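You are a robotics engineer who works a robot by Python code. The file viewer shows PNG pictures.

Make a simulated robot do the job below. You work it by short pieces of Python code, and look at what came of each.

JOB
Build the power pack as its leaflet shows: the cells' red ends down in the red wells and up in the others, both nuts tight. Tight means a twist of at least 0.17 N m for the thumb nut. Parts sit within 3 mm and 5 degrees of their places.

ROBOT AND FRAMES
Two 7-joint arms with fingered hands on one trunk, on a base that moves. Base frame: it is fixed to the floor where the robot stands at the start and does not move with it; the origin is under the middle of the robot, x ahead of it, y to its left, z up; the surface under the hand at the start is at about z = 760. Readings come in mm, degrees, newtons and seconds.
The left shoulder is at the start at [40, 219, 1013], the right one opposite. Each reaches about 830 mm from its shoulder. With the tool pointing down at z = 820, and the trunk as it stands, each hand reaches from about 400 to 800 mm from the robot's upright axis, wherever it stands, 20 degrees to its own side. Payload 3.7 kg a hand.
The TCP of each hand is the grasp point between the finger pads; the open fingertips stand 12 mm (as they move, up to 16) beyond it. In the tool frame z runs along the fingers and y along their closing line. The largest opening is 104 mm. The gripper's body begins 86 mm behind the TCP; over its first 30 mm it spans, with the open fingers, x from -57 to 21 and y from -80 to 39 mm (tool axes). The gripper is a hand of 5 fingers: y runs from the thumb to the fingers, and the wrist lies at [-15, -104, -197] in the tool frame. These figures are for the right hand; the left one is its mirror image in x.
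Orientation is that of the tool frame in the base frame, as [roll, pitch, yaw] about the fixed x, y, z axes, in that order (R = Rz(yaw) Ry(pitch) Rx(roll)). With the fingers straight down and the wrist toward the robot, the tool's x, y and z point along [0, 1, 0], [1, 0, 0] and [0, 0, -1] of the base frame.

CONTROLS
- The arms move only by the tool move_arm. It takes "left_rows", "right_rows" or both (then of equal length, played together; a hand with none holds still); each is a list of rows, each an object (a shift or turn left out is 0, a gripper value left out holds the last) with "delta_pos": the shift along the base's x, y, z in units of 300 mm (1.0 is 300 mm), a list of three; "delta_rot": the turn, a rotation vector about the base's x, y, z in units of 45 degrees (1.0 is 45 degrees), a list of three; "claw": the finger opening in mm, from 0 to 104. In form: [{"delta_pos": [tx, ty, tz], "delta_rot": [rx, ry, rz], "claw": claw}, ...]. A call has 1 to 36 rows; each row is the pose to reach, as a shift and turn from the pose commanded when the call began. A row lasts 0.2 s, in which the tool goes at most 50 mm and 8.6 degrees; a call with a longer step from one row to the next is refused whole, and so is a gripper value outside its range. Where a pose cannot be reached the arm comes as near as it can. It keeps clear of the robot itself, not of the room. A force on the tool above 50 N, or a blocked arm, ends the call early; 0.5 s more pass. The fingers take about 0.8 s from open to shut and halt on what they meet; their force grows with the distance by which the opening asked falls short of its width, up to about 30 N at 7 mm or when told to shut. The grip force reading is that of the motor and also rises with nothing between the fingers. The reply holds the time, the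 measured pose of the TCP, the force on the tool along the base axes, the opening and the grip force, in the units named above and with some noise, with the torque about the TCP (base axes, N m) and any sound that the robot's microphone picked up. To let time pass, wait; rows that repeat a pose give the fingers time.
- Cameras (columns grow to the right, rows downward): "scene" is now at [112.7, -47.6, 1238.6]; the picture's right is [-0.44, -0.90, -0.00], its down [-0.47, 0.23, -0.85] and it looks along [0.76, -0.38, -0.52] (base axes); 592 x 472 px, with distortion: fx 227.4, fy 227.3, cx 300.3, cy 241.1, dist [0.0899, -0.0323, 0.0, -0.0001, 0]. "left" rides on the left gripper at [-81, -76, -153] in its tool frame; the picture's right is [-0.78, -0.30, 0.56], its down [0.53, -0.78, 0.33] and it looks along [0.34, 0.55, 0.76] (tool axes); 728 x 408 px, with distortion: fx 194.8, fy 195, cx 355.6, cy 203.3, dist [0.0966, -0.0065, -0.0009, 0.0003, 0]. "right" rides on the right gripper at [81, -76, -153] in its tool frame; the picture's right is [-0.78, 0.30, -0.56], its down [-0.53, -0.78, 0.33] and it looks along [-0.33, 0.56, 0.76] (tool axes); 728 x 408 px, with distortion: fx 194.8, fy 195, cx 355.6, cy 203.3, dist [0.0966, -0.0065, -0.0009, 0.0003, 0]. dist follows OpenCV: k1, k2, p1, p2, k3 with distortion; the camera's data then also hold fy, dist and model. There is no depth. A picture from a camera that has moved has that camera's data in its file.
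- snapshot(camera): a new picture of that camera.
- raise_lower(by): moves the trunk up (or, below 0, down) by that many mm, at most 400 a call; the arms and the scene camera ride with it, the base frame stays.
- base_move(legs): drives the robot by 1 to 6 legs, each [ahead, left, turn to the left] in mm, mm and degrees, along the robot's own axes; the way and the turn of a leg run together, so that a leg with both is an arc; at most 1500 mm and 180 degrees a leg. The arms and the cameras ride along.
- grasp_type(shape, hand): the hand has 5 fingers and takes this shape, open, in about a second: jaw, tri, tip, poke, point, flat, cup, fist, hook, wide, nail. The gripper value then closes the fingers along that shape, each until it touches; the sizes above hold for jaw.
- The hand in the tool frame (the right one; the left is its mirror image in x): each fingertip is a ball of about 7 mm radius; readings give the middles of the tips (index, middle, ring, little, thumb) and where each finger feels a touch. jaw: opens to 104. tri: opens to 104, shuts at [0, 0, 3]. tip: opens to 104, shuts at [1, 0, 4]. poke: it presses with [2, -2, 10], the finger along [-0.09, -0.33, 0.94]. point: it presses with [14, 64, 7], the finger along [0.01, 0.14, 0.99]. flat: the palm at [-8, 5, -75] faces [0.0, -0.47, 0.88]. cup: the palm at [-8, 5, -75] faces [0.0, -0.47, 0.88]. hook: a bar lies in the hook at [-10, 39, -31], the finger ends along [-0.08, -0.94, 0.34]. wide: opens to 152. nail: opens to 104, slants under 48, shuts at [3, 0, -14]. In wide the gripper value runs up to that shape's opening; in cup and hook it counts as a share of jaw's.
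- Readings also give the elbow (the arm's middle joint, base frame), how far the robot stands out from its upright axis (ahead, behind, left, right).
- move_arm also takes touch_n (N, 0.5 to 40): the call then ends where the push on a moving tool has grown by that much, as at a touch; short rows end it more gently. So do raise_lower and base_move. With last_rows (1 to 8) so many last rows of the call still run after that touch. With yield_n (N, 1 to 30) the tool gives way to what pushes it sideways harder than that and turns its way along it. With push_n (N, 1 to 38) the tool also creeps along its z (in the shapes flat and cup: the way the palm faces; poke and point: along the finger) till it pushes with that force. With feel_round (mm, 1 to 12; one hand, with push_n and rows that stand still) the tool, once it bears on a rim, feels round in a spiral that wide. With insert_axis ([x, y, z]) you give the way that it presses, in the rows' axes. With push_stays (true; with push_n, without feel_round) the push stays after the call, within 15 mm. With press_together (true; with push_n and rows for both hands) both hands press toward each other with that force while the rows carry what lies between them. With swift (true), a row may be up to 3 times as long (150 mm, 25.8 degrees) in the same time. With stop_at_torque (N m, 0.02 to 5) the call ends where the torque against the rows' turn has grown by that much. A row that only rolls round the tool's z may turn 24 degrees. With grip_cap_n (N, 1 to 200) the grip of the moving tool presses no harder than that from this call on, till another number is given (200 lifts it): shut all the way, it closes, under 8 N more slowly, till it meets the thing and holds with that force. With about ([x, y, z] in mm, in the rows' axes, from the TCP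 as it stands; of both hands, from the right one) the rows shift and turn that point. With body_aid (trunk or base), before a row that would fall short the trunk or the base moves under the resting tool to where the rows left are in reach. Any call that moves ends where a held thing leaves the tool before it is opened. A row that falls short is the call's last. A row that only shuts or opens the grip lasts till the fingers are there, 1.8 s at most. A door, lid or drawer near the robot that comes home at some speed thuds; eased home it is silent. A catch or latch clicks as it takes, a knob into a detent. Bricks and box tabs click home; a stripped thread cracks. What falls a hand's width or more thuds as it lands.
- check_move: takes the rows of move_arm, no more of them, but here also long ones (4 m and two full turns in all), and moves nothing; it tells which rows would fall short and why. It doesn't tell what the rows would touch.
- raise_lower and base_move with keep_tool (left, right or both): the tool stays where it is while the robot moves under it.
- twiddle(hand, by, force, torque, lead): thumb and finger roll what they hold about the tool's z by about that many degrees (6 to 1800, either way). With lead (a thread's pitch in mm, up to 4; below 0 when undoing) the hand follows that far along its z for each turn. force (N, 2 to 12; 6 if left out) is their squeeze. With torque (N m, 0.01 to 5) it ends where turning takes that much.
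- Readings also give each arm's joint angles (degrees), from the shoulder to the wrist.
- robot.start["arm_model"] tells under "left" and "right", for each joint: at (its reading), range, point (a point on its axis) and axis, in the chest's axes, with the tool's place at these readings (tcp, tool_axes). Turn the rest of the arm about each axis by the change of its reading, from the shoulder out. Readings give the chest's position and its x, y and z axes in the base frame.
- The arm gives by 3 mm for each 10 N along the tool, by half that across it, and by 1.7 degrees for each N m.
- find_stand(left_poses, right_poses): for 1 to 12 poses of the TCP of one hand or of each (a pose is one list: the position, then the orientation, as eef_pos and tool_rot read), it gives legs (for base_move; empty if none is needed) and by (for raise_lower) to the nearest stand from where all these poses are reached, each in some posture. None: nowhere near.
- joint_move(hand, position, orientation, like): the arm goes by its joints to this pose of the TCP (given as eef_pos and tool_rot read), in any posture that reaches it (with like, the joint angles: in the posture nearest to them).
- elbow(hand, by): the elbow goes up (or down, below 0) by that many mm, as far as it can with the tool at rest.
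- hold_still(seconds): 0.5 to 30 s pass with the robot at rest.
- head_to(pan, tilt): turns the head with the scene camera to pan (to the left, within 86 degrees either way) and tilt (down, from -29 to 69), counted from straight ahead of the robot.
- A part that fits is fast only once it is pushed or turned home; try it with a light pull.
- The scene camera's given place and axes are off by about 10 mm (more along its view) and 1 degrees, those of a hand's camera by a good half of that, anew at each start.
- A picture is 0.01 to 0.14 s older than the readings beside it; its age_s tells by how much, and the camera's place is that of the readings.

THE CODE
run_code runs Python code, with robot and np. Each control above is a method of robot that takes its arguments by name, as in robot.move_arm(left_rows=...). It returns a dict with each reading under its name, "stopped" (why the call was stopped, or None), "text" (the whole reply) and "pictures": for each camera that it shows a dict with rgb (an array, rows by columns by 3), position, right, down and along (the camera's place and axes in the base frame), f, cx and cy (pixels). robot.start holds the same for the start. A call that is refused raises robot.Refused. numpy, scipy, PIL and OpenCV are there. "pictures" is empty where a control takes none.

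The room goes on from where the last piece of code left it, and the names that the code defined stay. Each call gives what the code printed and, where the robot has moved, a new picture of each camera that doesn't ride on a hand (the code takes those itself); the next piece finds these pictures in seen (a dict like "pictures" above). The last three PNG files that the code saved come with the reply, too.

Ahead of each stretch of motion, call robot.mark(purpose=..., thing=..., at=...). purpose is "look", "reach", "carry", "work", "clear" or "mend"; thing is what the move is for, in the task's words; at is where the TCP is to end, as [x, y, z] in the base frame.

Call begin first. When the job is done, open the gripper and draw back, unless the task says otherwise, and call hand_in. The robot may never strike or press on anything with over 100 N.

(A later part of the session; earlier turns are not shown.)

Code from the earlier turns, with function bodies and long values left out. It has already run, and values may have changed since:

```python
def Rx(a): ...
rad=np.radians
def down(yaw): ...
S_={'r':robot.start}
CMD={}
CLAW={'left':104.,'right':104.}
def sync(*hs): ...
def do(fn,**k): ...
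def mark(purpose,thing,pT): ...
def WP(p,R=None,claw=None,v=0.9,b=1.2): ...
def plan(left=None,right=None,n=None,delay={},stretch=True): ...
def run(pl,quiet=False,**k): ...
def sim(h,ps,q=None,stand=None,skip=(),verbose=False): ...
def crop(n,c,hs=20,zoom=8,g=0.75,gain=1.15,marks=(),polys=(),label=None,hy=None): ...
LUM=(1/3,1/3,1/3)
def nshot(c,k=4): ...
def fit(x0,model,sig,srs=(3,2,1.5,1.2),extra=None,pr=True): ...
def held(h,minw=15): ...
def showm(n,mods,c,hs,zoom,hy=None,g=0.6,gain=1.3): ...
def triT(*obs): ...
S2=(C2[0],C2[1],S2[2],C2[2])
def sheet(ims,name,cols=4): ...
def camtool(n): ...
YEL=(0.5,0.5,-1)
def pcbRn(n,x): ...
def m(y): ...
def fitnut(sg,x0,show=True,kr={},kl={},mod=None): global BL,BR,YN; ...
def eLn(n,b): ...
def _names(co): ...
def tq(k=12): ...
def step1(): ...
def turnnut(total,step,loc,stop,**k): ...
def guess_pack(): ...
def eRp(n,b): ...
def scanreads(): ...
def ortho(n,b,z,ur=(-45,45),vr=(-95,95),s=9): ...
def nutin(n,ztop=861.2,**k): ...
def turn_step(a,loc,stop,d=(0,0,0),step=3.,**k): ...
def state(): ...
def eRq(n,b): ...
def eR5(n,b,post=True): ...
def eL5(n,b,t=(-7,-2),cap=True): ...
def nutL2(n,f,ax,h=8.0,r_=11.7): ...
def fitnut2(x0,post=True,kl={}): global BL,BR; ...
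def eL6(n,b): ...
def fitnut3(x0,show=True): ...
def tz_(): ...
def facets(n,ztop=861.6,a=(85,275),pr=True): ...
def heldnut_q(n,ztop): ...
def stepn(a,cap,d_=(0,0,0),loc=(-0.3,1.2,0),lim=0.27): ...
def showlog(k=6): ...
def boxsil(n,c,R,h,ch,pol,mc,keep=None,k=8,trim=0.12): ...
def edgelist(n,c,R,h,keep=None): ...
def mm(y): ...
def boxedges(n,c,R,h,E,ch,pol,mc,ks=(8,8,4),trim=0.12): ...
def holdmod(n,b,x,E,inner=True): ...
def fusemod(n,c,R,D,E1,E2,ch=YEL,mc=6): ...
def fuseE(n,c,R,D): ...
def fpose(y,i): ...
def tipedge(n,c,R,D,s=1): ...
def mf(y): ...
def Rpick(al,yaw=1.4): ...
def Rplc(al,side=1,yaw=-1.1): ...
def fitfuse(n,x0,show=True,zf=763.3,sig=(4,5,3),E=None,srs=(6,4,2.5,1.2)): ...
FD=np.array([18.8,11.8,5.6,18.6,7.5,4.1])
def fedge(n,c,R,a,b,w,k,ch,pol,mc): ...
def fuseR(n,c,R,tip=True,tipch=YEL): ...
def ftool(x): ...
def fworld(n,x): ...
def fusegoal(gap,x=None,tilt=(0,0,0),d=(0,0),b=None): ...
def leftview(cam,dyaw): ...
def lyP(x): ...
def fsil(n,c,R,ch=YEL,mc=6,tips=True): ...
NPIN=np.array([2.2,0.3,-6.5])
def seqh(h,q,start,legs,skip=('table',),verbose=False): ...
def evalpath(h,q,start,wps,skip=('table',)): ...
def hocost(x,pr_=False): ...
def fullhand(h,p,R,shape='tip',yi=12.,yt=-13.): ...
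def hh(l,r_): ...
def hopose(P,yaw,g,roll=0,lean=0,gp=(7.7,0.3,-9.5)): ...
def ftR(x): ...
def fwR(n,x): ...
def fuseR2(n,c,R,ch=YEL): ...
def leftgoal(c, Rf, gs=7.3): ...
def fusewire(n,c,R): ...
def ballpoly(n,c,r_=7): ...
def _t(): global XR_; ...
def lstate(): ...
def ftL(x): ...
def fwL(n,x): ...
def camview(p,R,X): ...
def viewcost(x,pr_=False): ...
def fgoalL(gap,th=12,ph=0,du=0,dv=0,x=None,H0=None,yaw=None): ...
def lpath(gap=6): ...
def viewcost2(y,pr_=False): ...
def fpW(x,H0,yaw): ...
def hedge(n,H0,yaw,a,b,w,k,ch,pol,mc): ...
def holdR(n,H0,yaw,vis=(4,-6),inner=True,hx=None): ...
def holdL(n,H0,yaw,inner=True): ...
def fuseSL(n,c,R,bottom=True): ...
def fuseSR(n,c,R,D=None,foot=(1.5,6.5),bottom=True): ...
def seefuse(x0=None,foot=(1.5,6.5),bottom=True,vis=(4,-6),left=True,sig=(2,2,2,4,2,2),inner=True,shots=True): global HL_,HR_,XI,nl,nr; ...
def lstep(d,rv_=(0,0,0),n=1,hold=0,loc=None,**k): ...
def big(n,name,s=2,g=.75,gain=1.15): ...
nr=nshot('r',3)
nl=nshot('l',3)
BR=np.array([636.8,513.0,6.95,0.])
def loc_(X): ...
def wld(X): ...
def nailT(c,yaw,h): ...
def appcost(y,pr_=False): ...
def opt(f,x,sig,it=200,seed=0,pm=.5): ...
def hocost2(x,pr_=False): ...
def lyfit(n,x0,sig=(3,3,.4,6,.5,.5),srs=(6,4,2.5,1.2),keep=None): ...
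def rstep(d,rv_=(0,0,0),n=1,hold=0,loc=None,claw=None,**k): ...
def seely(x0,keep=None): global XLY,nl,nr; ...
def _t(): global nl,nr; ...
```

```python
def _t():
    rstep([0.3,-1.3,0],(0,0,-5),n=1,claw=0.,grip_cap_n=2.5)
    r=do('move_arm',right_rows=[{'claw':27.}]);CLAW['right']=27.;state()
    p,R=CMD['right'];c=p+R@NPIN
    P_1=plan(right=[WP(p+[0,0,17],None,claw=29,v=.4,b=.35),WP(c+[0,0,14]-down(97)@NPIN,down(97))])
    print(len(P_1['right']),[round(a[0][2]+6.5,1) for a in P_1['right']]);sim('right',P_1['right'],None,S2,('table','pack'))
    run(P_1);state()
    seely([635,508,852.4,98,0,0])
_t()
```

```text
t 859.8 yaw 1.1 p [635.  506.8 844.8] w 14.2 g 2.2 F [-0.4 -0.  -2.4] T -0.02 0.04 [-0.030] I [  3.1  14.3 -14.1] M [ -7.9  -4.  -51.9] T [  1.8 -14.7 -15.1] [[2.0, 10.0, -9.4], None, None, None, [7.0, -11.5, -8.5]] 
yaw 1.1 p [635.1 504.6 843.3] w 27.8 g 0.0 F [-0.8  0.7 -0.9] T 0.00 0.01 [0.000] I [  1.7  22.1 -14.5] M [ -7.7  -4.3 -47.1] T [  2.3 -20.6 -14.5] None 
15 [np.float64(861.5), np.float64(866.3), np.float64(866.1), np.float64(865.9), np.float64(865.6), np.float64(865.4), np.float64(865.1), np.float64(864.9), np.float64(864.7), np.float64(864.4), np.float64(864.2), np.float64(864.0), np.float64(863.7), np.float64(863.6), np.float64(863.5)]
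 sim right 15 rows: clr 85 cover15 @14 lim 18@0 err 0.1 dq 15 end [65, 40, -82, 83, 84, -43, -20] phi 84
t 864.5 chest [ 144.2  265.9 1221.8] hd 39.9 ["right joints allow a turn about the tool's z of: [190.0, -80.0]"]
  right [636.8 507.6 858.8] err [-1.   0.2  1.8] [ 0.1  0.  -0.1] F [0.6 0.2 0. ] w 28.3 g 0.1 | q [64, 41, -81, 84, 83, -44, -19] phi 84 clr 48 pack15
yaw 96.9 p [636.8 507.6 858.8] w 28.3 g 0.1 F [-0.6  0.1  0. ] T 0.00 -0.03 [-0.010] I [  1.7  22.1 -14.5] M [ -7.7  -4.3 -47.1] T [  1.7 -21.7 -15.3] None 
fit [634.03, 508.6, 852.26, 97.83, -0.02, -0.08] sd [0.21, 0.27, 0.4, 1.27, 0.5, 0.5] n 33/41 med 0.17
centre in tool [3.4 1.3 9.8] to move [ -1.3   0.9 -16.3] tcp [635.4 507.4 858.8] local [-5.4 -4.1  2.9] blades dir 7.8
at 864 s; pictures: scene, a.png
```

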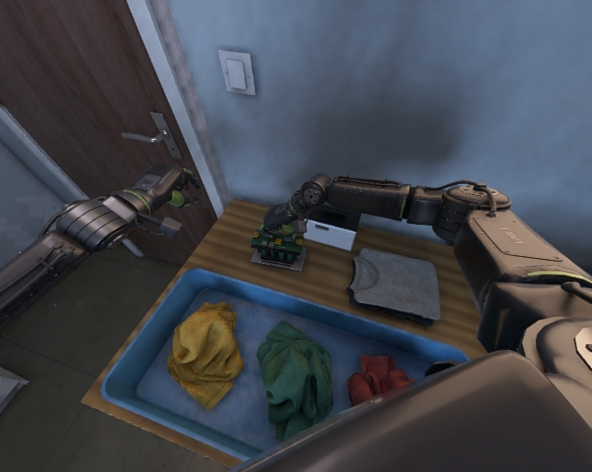

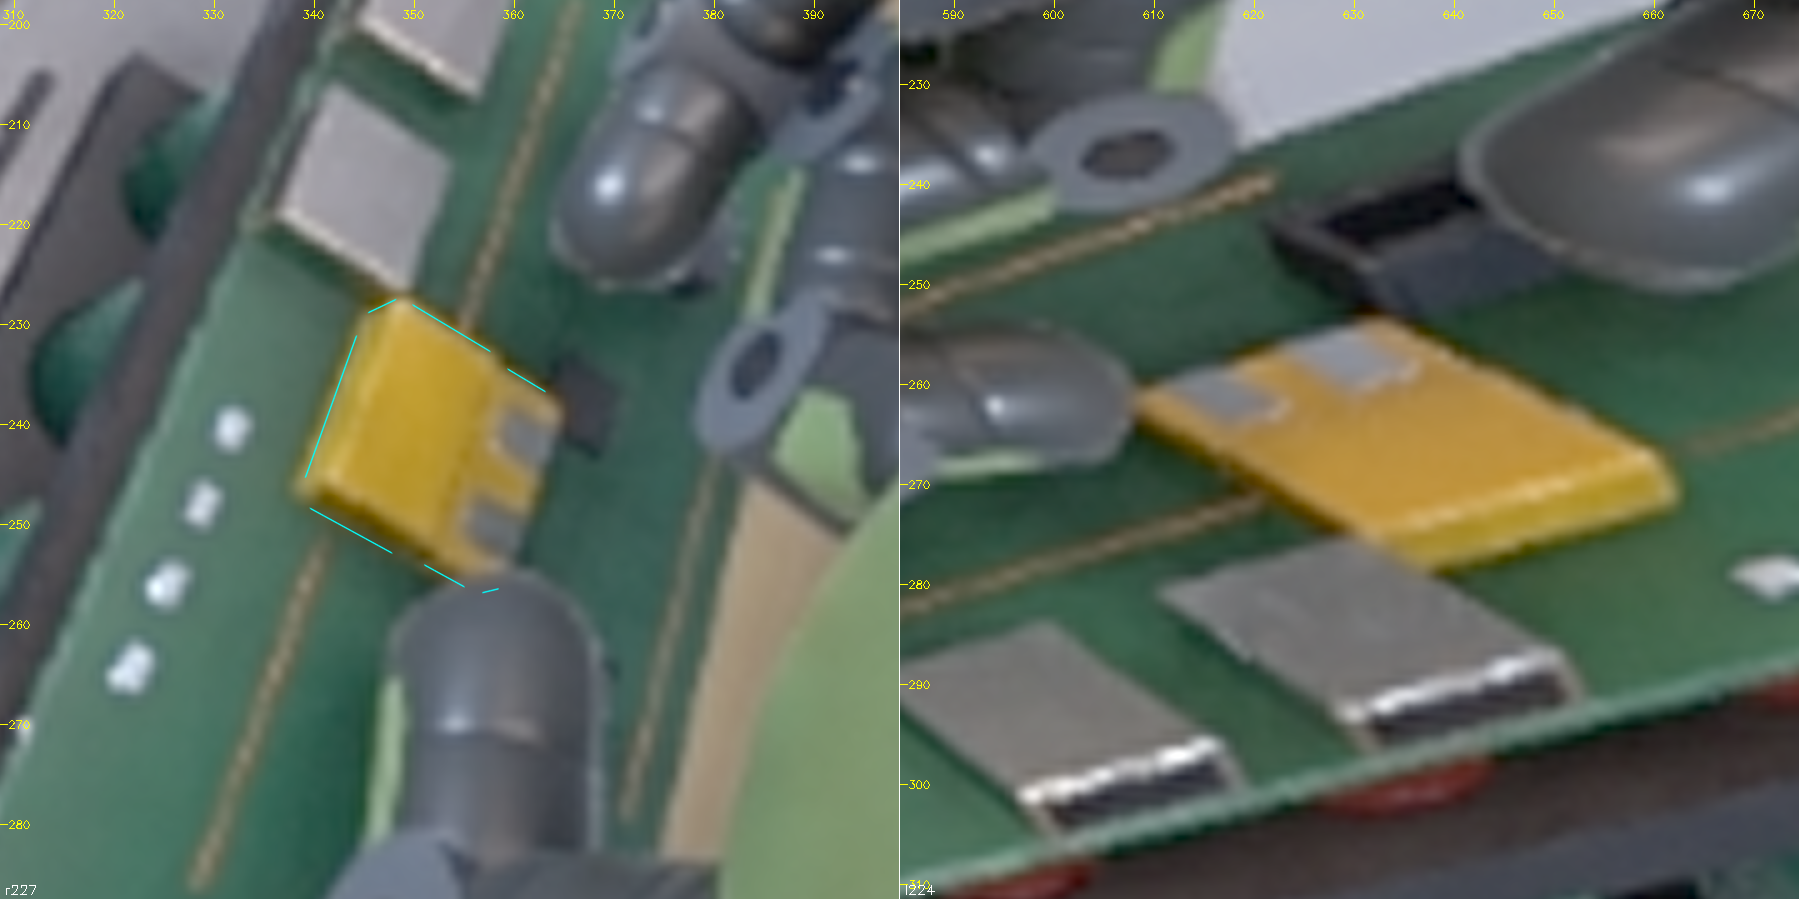

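```python
def _t():
    p,R=CMD['right'];R2_=down(95)@Rx(rad(-1.0));c=p+R@NPIN;mark('reach','fuse',p+[-1,1,-16])
    ps=[(c+d-R2_@NPIN,R2_,28.) for d in np.array([[-.8,.8,-4],[-1,.9,-8],[-1,.9,-11.5],[-1,.9,-14],[-1,.9,-15.5]])]
    run({'right':ps},quiet=True,touch_n=2.5);state()
    seely(XLY,keep=(0,1,2,3,4,5))
_t()
```

```text
yaw 95.1 p [635.2 506.6 843.2] w 28.8 g 0.0 F [ 0.5 -0.2 -0.8] T 0.04 0.02 [-0.040] I [  1.7  22.1 -14.5] M [ -7.7  -4.3 -47.1] T [  1.7 -21.7 -15.3] None 
fit [634.78, 508.83, 852.13, 97.39, -0.05, -0.17] sd [0.23, 0.3, 0.39, 1.21, 0.49, 0.5] n 32/38 med 0.15
centre in tool [ 1.6  2.1 -4.9] to move [ 0.5  1.8 -1.6] tcp [634.4 506.7 844. ] local [-4.7 -3.9  2.7] blades dir 7.4
at 866 s; pictures: scene, a.png
```

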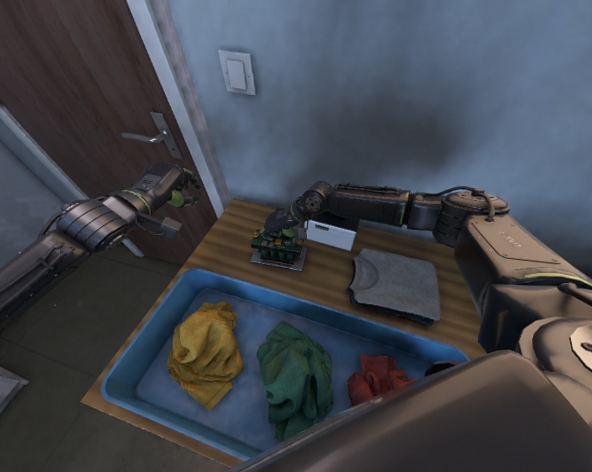

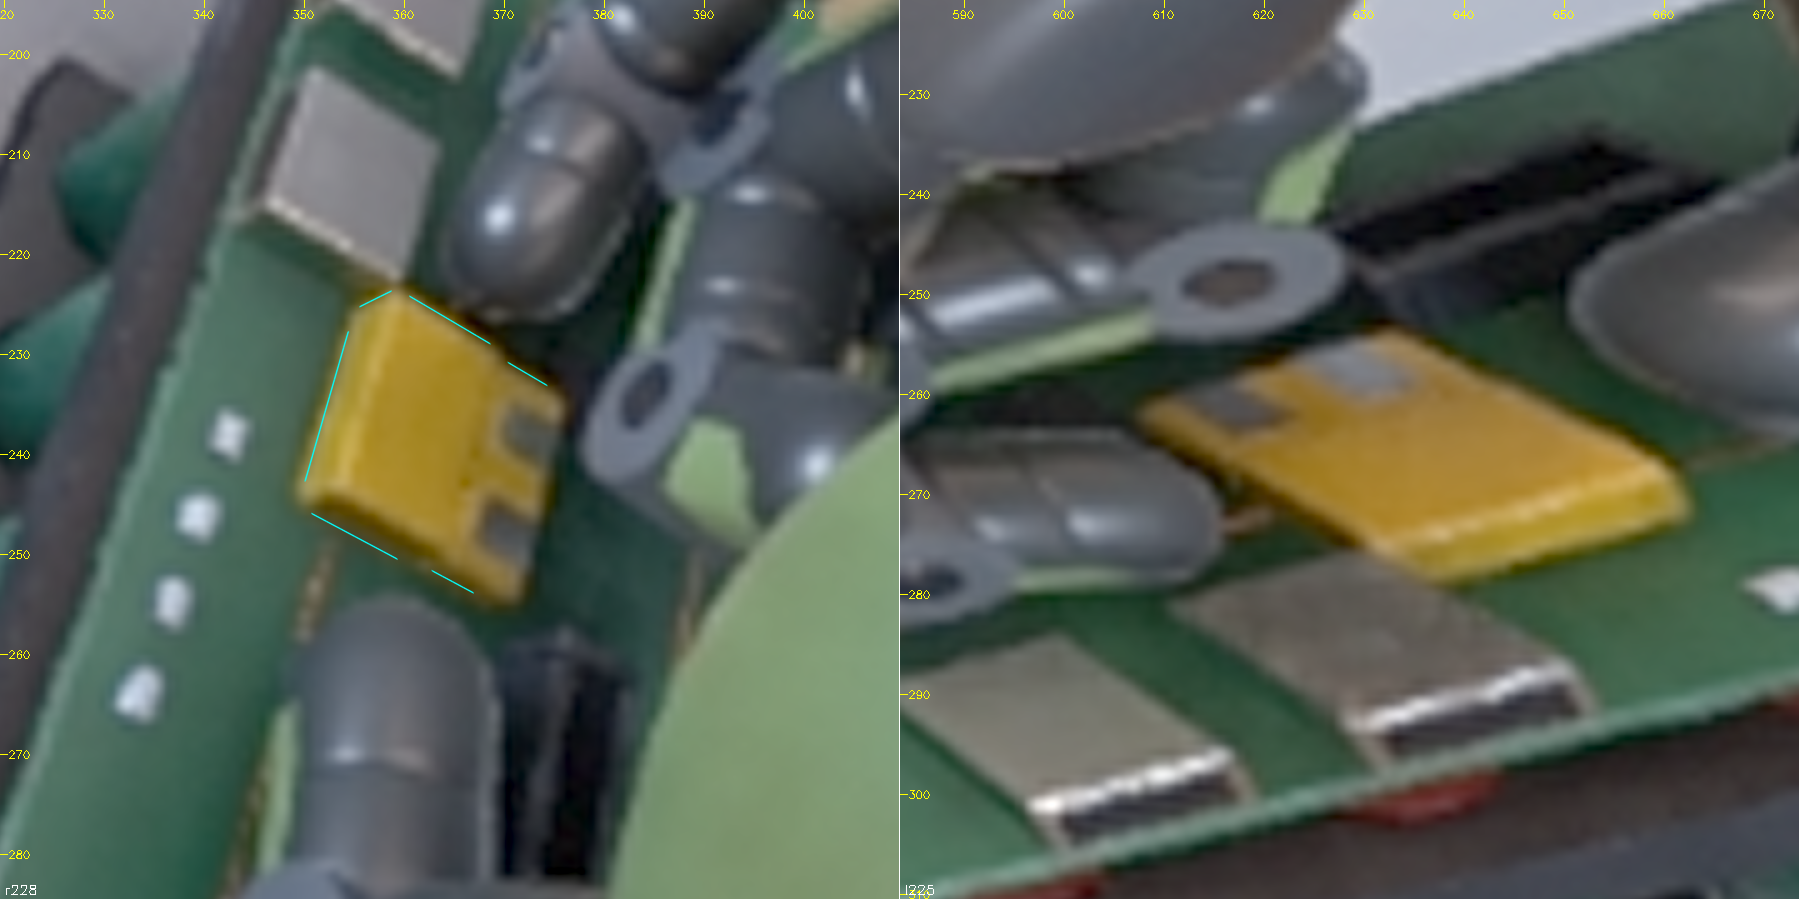

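```python
def _t():
    rstep([0,1.3,-0.3],n=1,hold=3,push_n=3)
_t()
```

```text
t 866.8 yaw 95.0 p [635.3 509.8 842.3] w 28.7 g 0.1 F [-0.3 -2.6 -4.4] T 0.09 0.00 [0.010] I [  1.7  22.1 -14.5] M [ -7.7  -4.3 -47.1] T [  1.7 -21.7 -15.3] None
at 867 s; pictures: scene
```

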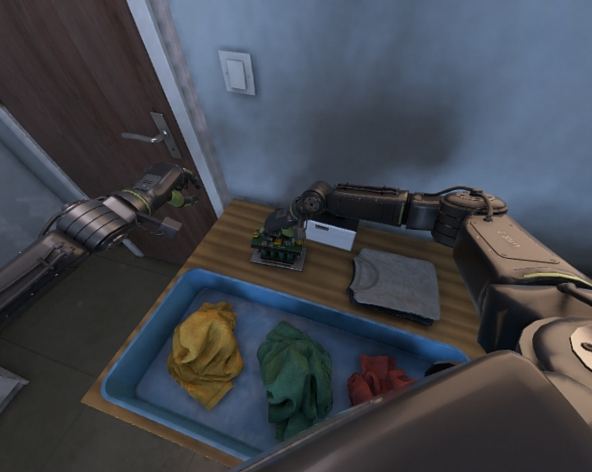

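```python
def _t():
    global nr,nl
    print(S_['r']['text'])
    nr=nshot('r',3);nl=nshot('l',3)
    sheet([crop(nr,(362,262),55,8,g=.6,gain=1.3),crop(nl,(660,256),66,7,g=.6,gain=1.3)],'a.png',2)
    x,m_=lyfit(nr,XLY,keep=(0,1,2,3,4,5));c,Rf=lyP(x);p_,R_=camtool(nr);print(R_.T@(c+Rf@[0,-2.15,-3.2]-p_),p_)
_t()
```

```text
time_s: 866.8
left_eef_pos: [814.4, 380.5, 1037.4]
left_tool_rot: [142.2, 0.3, 70.1]
left_force: [0.2, 0.4, -0.1]
left_mean force: [0.52, -0.24, 0.17]
left_ft_torque: [0.0, 0.02, -0.04]
left_width: 15.1
left_grasp_force: 0.1
left_shape: tip
left_fingertips: [[-0.5, 15.0, 4.7], [8.2, -4.1, -46.6], [25.2, -7.0, -55.1], [36.6, -7.6, -62.0], [0.4, -16.5, 2.7]]
left_joint angles: [58.2, 38.3, -64.0, 101.0, 26.5, -31.2, 41.5]
left_elbow: [389.5, 633.5, 1092.0]
right_eef_pos: [790.5, 196.3, 842.3]
right_tool_rot: [178.9, 0.1, 160.2]
right_force: [-0.6, -2.6, 4.4]
right_mean force: [-0.74, -1.21, 2.84]
right_ft_torque: [-0.08, 0.03, -0.01]
right_width: 28.7
right_grasp_force: 0.1
right_shape: nail
right_fingertips: [[1.7, 22.1, -14.5], [-7.7, -4.3, -47.1], [-24.7, -6.8, -54.7], [-36.2, -7.6, -61.8], [1.7, -21.7, -15.3]]
right_joint angles: [62.1, 40.4, -81.3, 83.8, 80.3, -41.1, -16.9]
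right_elbow: [603.2, -145.1, 1103.8]
right joints allow a turn about the tool's z of: [190.0, -80.0]
trunk travel left (down, up): [-459.0, 12.0]
robot x, y, heading: [237.5, 181.0, 15.3]
stands out: [638.0, 298.0, 477.0, 481.0]
chest position: [242.0, 180.8, 1221.9]
chest axes: [[0.9655, 0.2602, -0.0026], [-0.2602, 0.9655, 0.0002], [0.0026, 0.0005, 1.0]]
head pan, tilt: [-22.0, 51.9]
fit [635.75, 509.98, 851.96, 97.12, -0.1, -0.27] sd [0.23, 0.29, 0.39, 1.17, 0.49, 0.5] n 34/38 med 0.22
[ 1.9  0.5 -5.2] [635.5 509.5 843.6]
at 867 s; pictures: a.png
```

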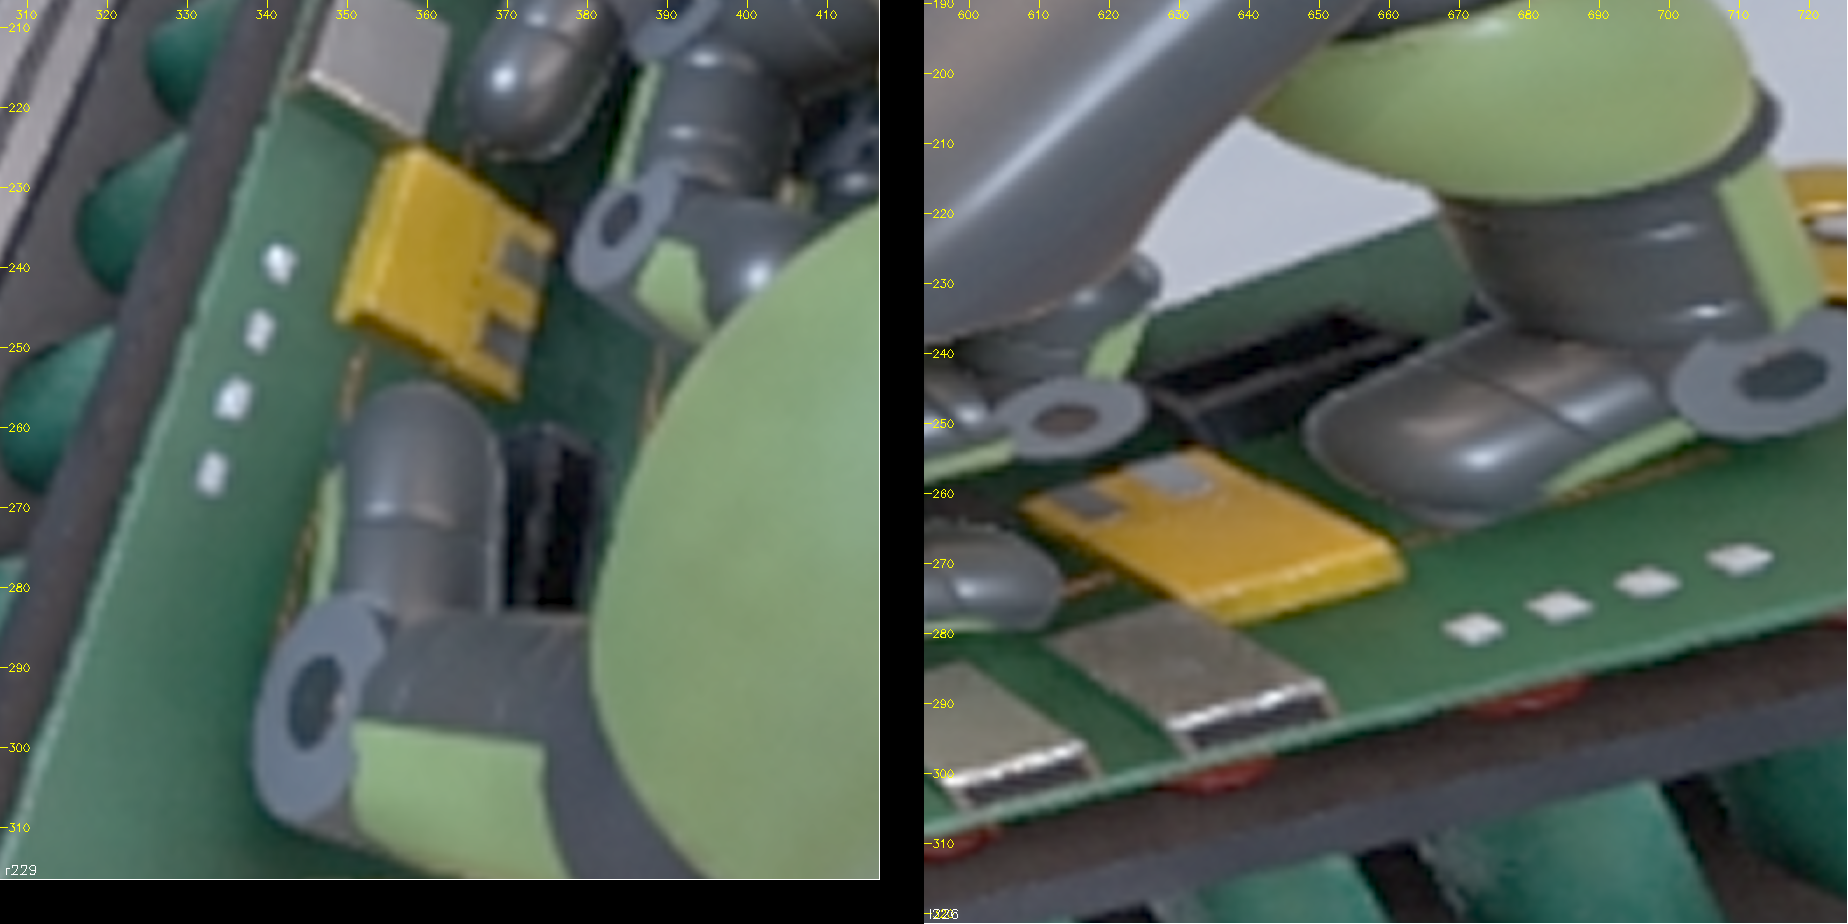

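```python
def _t():
    p,R=CMD['right'];ax=R[:,0]
    r=rstep([0,0,0],ax*1.5,n=1,hold=4,loc=[2,-30,-7],push_n=3);print(r.get('right_mean force'))
_t()
```

```text
t 868.0 yaw 95.0 p [635.4 510.3 842.3] w 28.6 g 0.0 F [-1.   1.4 -3.1] T -0.05 0.01 [0.010] I [  1.7  22.1 -14.5] M [ -7.7  -4.3 -47.1] T [  1.7 -21.7 -15.3] None 
[0.52, 0.27, 3.13]
at 868 s; pictures: scene
```

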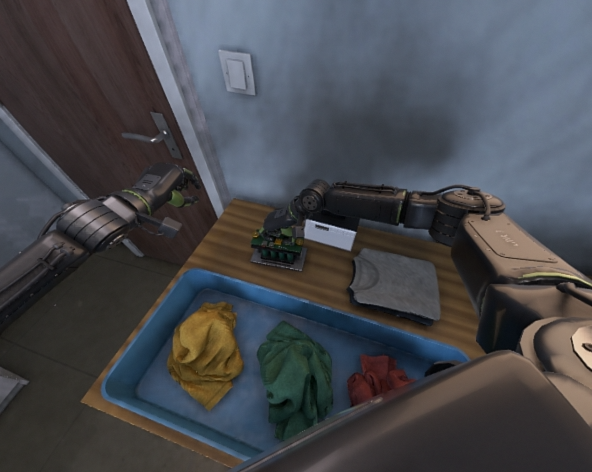

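```python
def _t():
    global nr,nl,XR_
    p,R=CMD['right'];ax=R[:,0]
    rstep([0,0,0],ax*-0.6,n=1,hold=1,loc=[2,18,-7],claw=0.,push_n=3,grip_cap_n=5)
    if S_['r']['right_grasp_force']<3: r=do('move_arm',right_rows=[{'claw':0.}]*2,push_n=3,grip_cap_n=5);sync('right');state()
    if not 12<S_['r']['right_width']<21: print('no hold');return
    rstep([0,0,11],n=2)
    nr=nshot('r',2);nl=nshot('l',2)
    m_=lambda x:fuseR2(nr,*fwR(nr,x))
    x=fit([1.5,-0.3,-9,3,0,0],m_,[2,1,1.,5,4,3],srs=(4,3,2,1.2));XR_=x
    sheet([showm(nr,m_(x),(358,238),28,16),crop(nl,(634,258),45,10,g=.6,gain=1.3)],'a.png',2)
_t()
```

```text
t 868.9 yaw 94.9 p [635.4 510.  844.3] w 13.0 g 0.3 F [-2.2 -0.4 -6.3] T -0.08 0.04 [0.070] I [  2.4  12.6 -12.8] M [ -7.7  -4.3 -47.1] T [  2.8 -16.  -15.4] None 
yaw 95.0 p [636.4 509.1 841.5] w 4.3 g 4.7 F [ 0.4 -0.4 -0.9] T 0.01 -0.01 [-0.000] I [  4.3   5.9 -14.8] M [ -8.5  -4.5 -54.3] T [  3.   -9.6 -17.1] [None, None, None, None, [4.3, -10.3, -11.7]] 
no hold
at 870 s; pictures: scene
```

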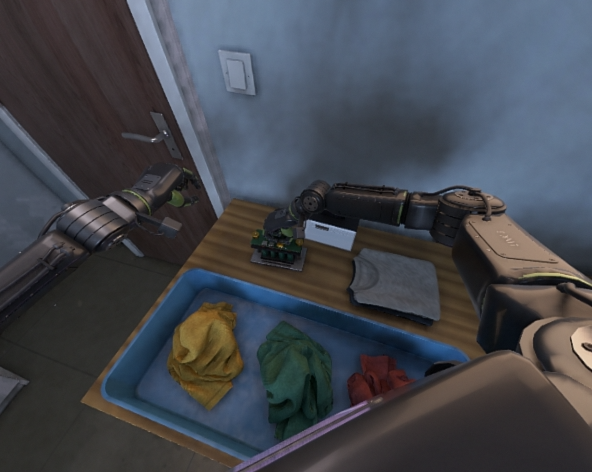

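```python
nr=nshot('r',3);nl=nshot('l',3)
sheet([crop(nr,(362,240),40,12,g=.6,gain=1.3),crop(nl,(634,258),48,10,g=.6,gain=1.3)],'a.png',2)
```

```text
at 871 s; pictures: a.png
```

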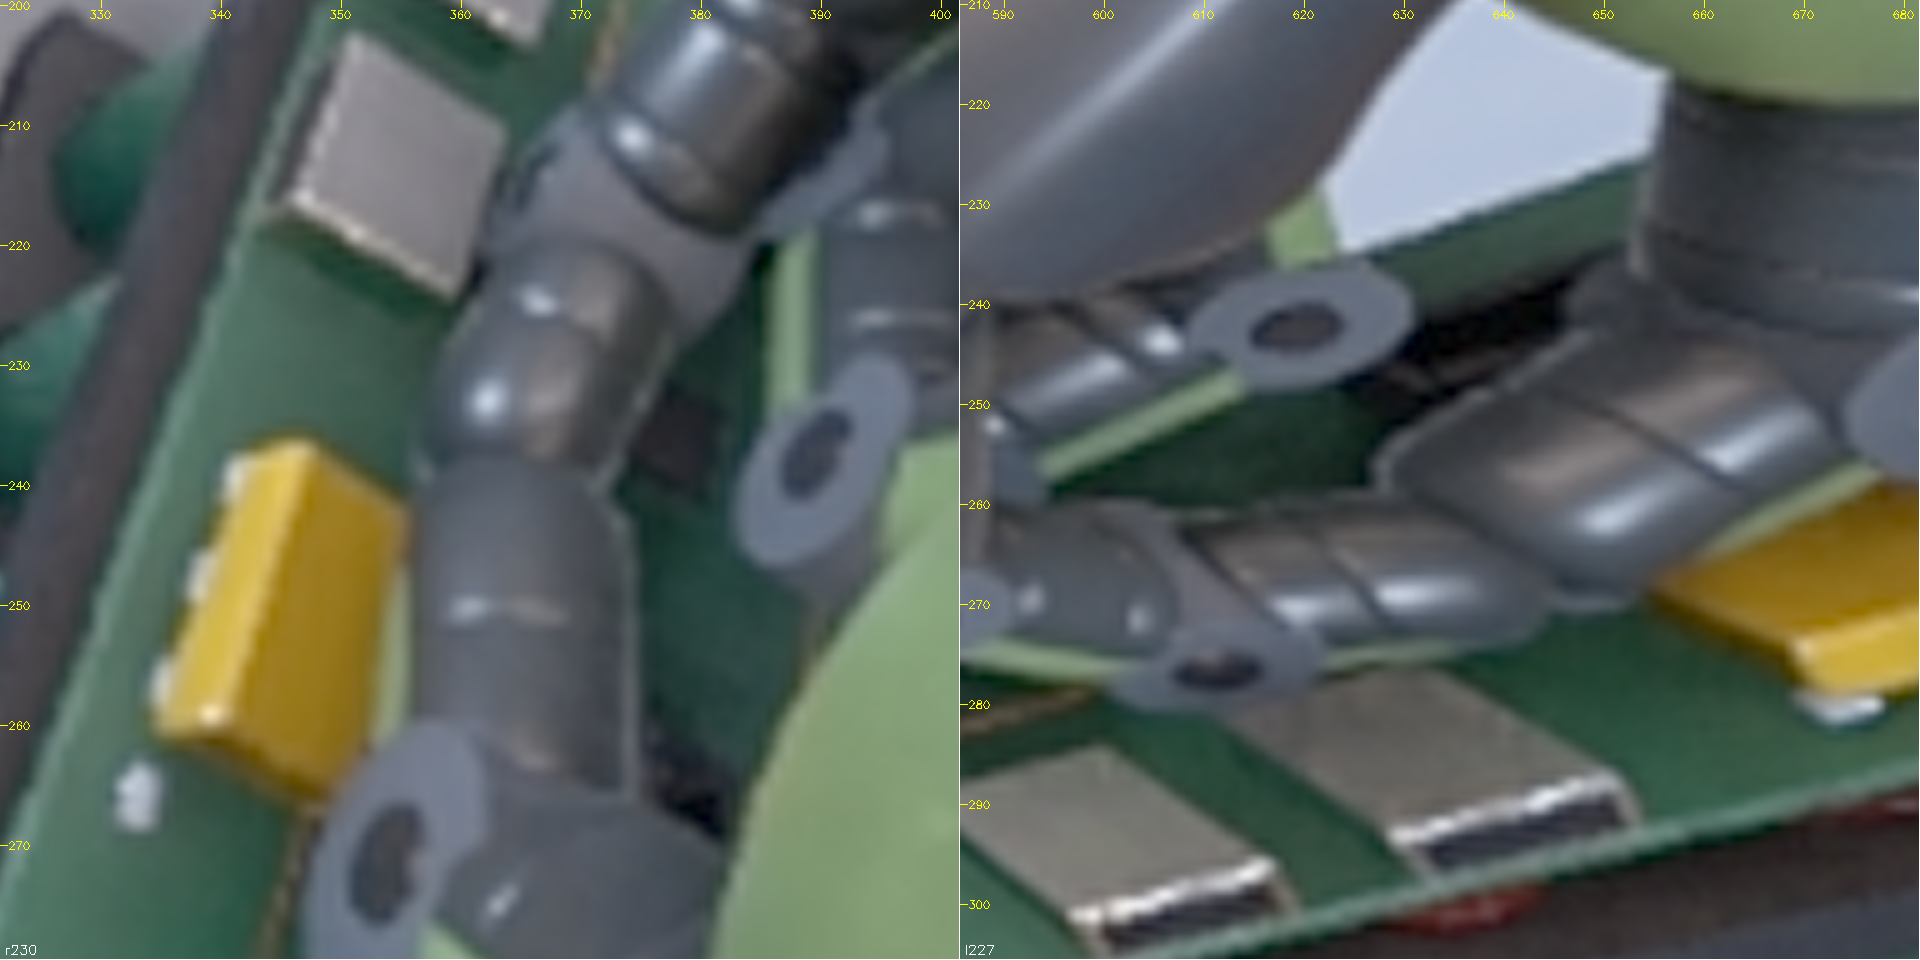

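```python
def _t():
    global nr,nl
    sync('right');p,R=CMD['right'];mark('mend','fuse',p+[0,0,20])
    run({'right':[(p+[0,0,6],R,0.),(p+[0,0,14],R,0.),(p+[0,0,19],R,12.),(p+[0,0,20],R,28.)]},quiet=True);state();sync('right')
    nr=nshot('r',3);nl=nshot('l',3)
    sheet([crop(nr,(345,250),45,10,g=.6,gain=1.3),crop(nl,(670,262),45,10,g=.6,gain=1.3),ortho(nr,BR,855.8,(-40,35),(-60,15),12),ortho(nl,BR,855.8,(-40,35),(-60,15),12)],'a.png',2)
_t()
```

```text
yaw 95.0 p [635.3 509.1 862.8] w 28.3 g 0.0 F [-0.1 -0.7 -0.6] T -0.01 -0.01 [0.010] I [  2.   20.5 -14.2] M [ -9.1  -4.4 -47.9] T [  2.4 -21.9 -15.8] None
at 872 s; pictures: scene, a.png
```

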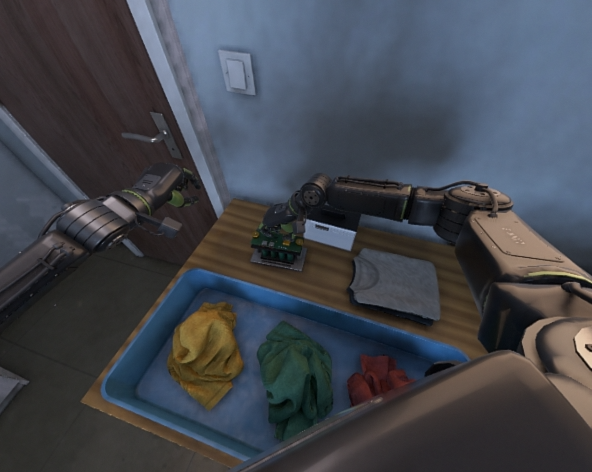

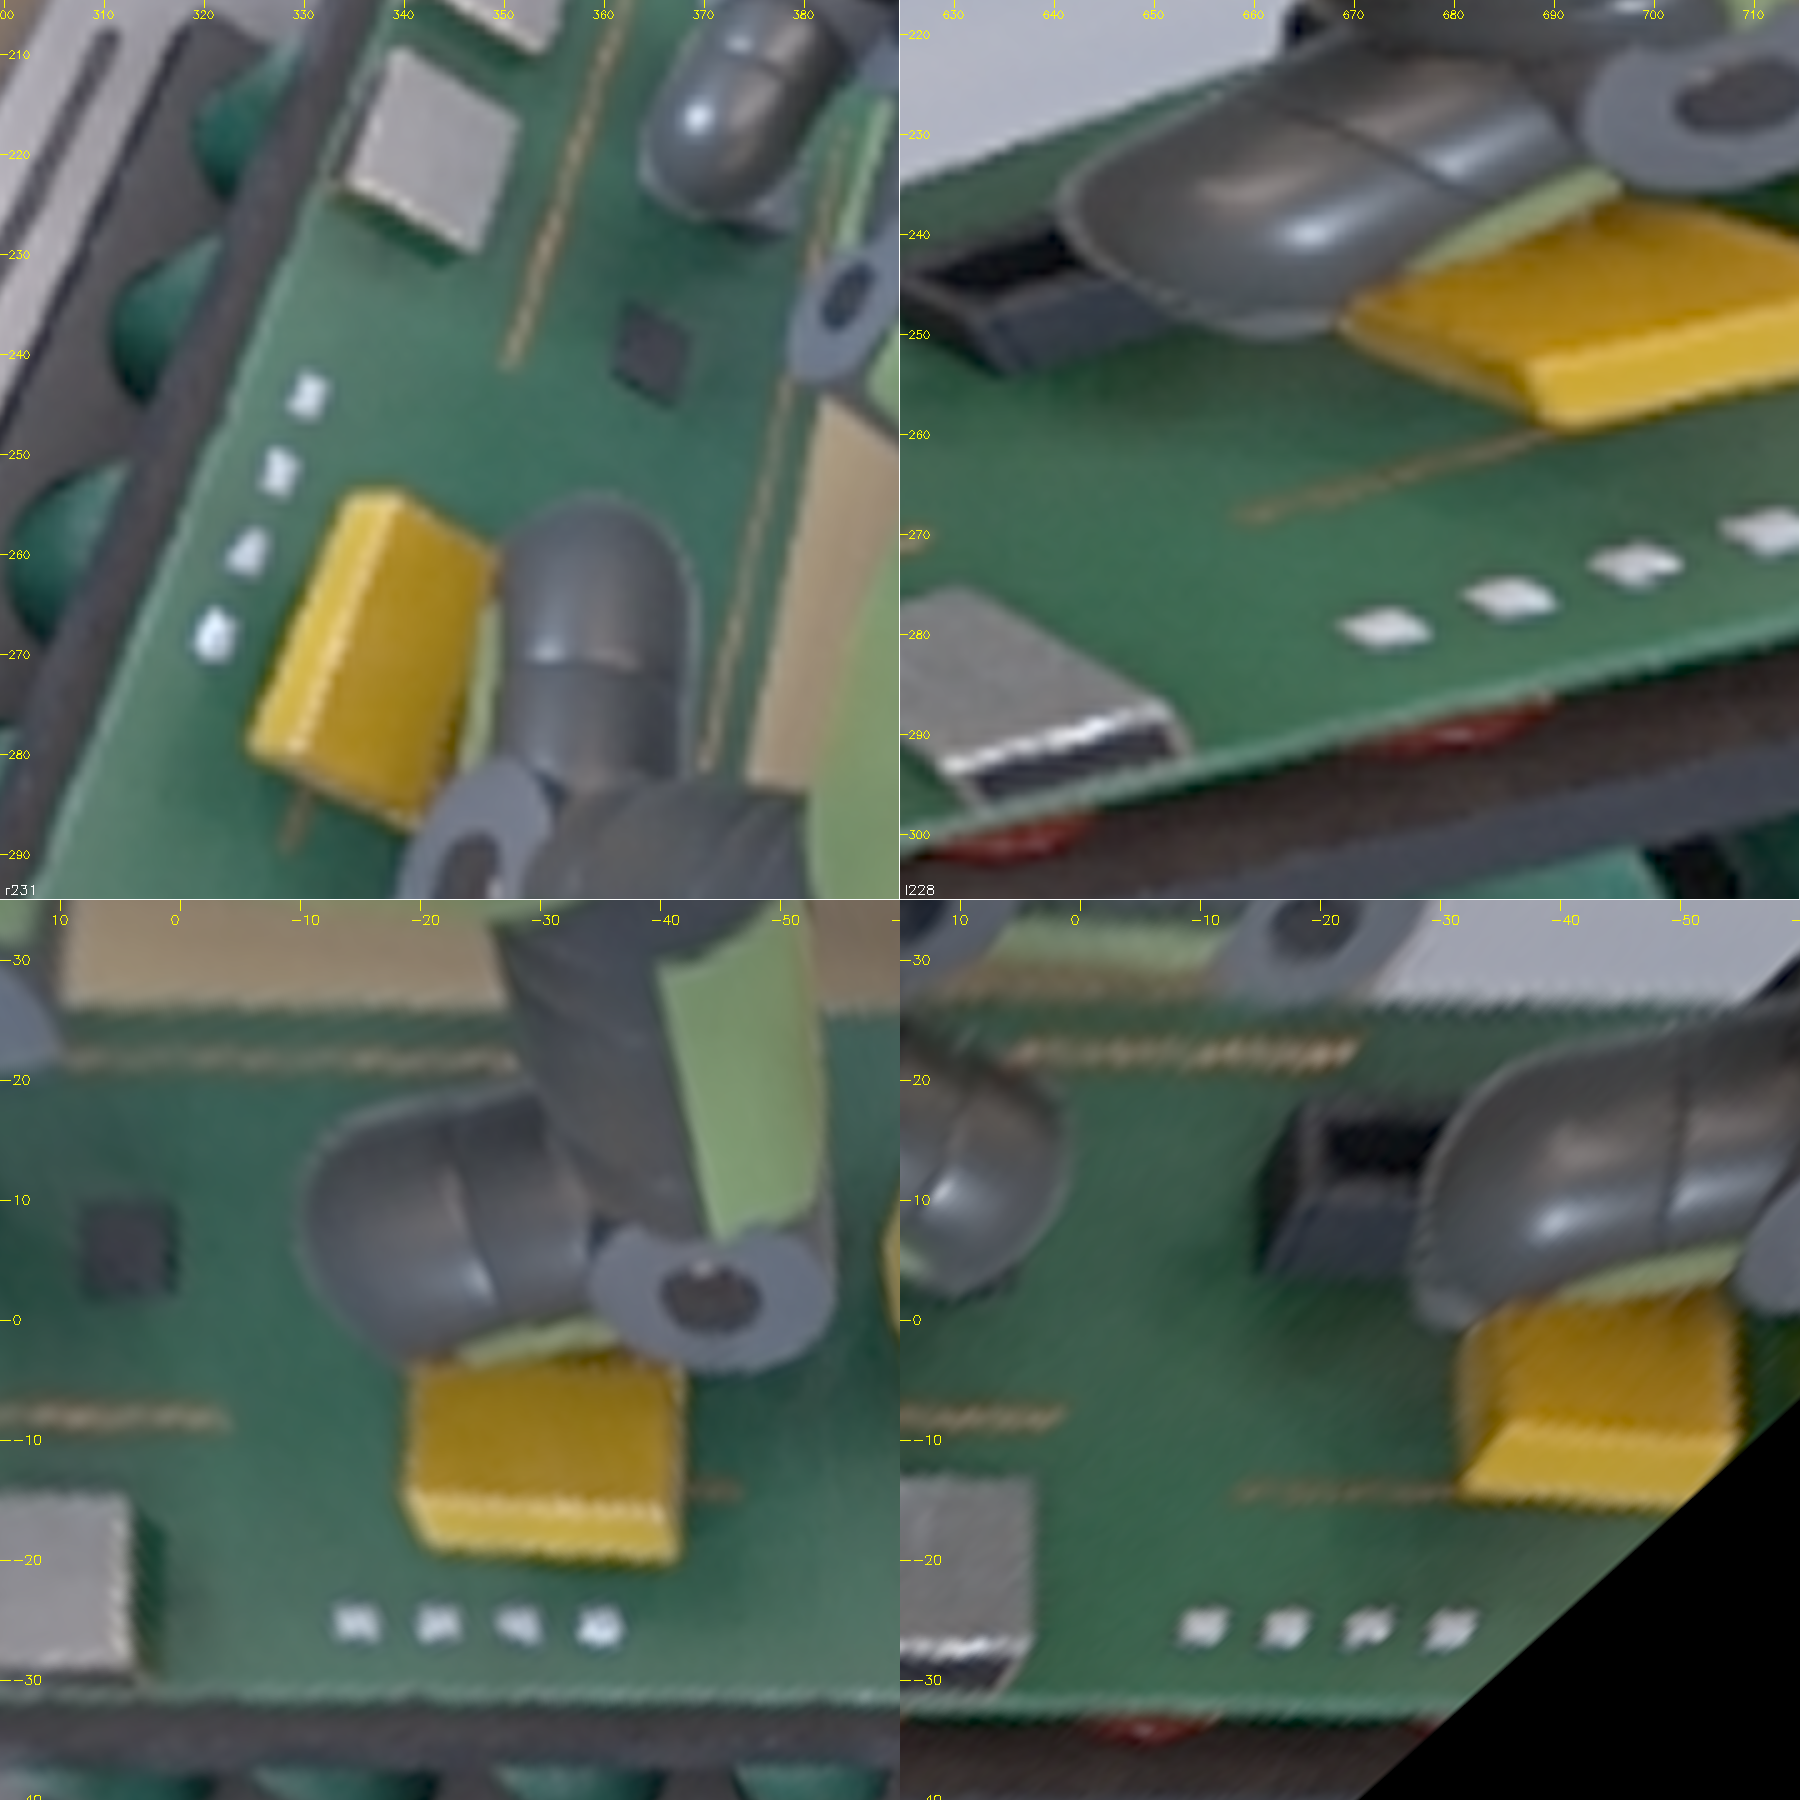

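```python
def _t():
    global XR_
    p_,R_=camtool(nr)
    for a,b in [((339,254),(687.5,252.7)),((334.5,254),(689,259.5)),((349,260.5),(669,248.5))]:
        X,e=triT((nr,*a),(nl,*b));print(X,e,R_.T@(X-p_))
    W,Hb,Tb,Wf,Hf,Tf=FD;w=W/2;t=Tb/2
    def m_(x):
        c,R=fwR(nr,x);n=nr
        o=[fedge(n,c,R,[-w+1.5,-Hb,-t],[w-1.5,-Hb,-t],[0,-1,-1],12,YEL,1,6),fedge(n,c,R,[-w,-Hb,-t+1],[-w,-Hb,t-1],[-1,-1,0],4,YEL,1,6),fedge(n,c,R,[-w,-Hb+1.2,t],[-w,-1.5,t],[-1,0,1],8,YEL,1,6),
           fedge(n,c,R,[w,-Hb+1.5,-t],[w,-2,-t],[1,0,-1],8,YEL,1,6),fedge(n,c,R,[-w+1.5,-Hb+.3,t],[w-1.5,-Hb+.3,t],[0,1,0],12,LUM,1,6)]
        c=c+x[6:9];n=nl
        o+=[fedge(n,c,R,[-w+1.5,-Hb,-t],[w-3,-Hb,-t],[0,-1,-1],10,YEL,1,6),fedge(n,c,R,[-w,-Hb+1.2,-t],[-w,-1.5,-t],[-1,0,-1],8,YEL,1,6),fedge(n,c,R,[w,-Hb+3,t],[w,-3,t],[1,0,1],6,YEL,1,6),fedge(n,c,R,[-w+1.5,-Hb+.3,t],[w-3,-Hb+.3,t],[0,1,0],10,LUM,1,6)]
        return o
    x=fit([9,-34,-7,0,12,0,0,0,0],m_,[3,3,3,8,10,8,1.5,1.5,1.5],srs=(10,6,4,2.5,1.5));XR_=x[:6]
    c,R=fwR(nr,x)
    sheet([showm(nr,m_(x),(340,270),28,16),showm(nl,m_(x),(692,250),36,12),crop(nr,(340,270),28,16,g=.6,gain=1.3,polys=fusewire(nr,c,R)),crop(nl,(692,250),36,12,g=.6,gain=1.3,polys=fusewire(nl,c+x[6:9],R))],'a.png',2)
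_t()
```

```text
[616.8 484.6 875.3] [np.float64(0.8), np.float64(1.3)] [ 20.3 -21.6 -14.1]
[616.4 485.6 868.3] [np.float64(0.8), np.float64(1.4)] [ 20.6 -20.6  -7.1]
[628.  486.4 871. ] [np.float64(0.2), np.float64(0.2)] [  8.9 -20.8  -9.8]
fit [8.06, -29.29, -5.79, -7.12, 8.03, -2.75, 1.18, -1.72, 0.94] sd [0.48, 0.33, 1.14, 1.42, 1.24, 1.02, 0.85, 0.89, 1.12] n 78/78 med 0.12
at 872 s; pictures: a.png
```

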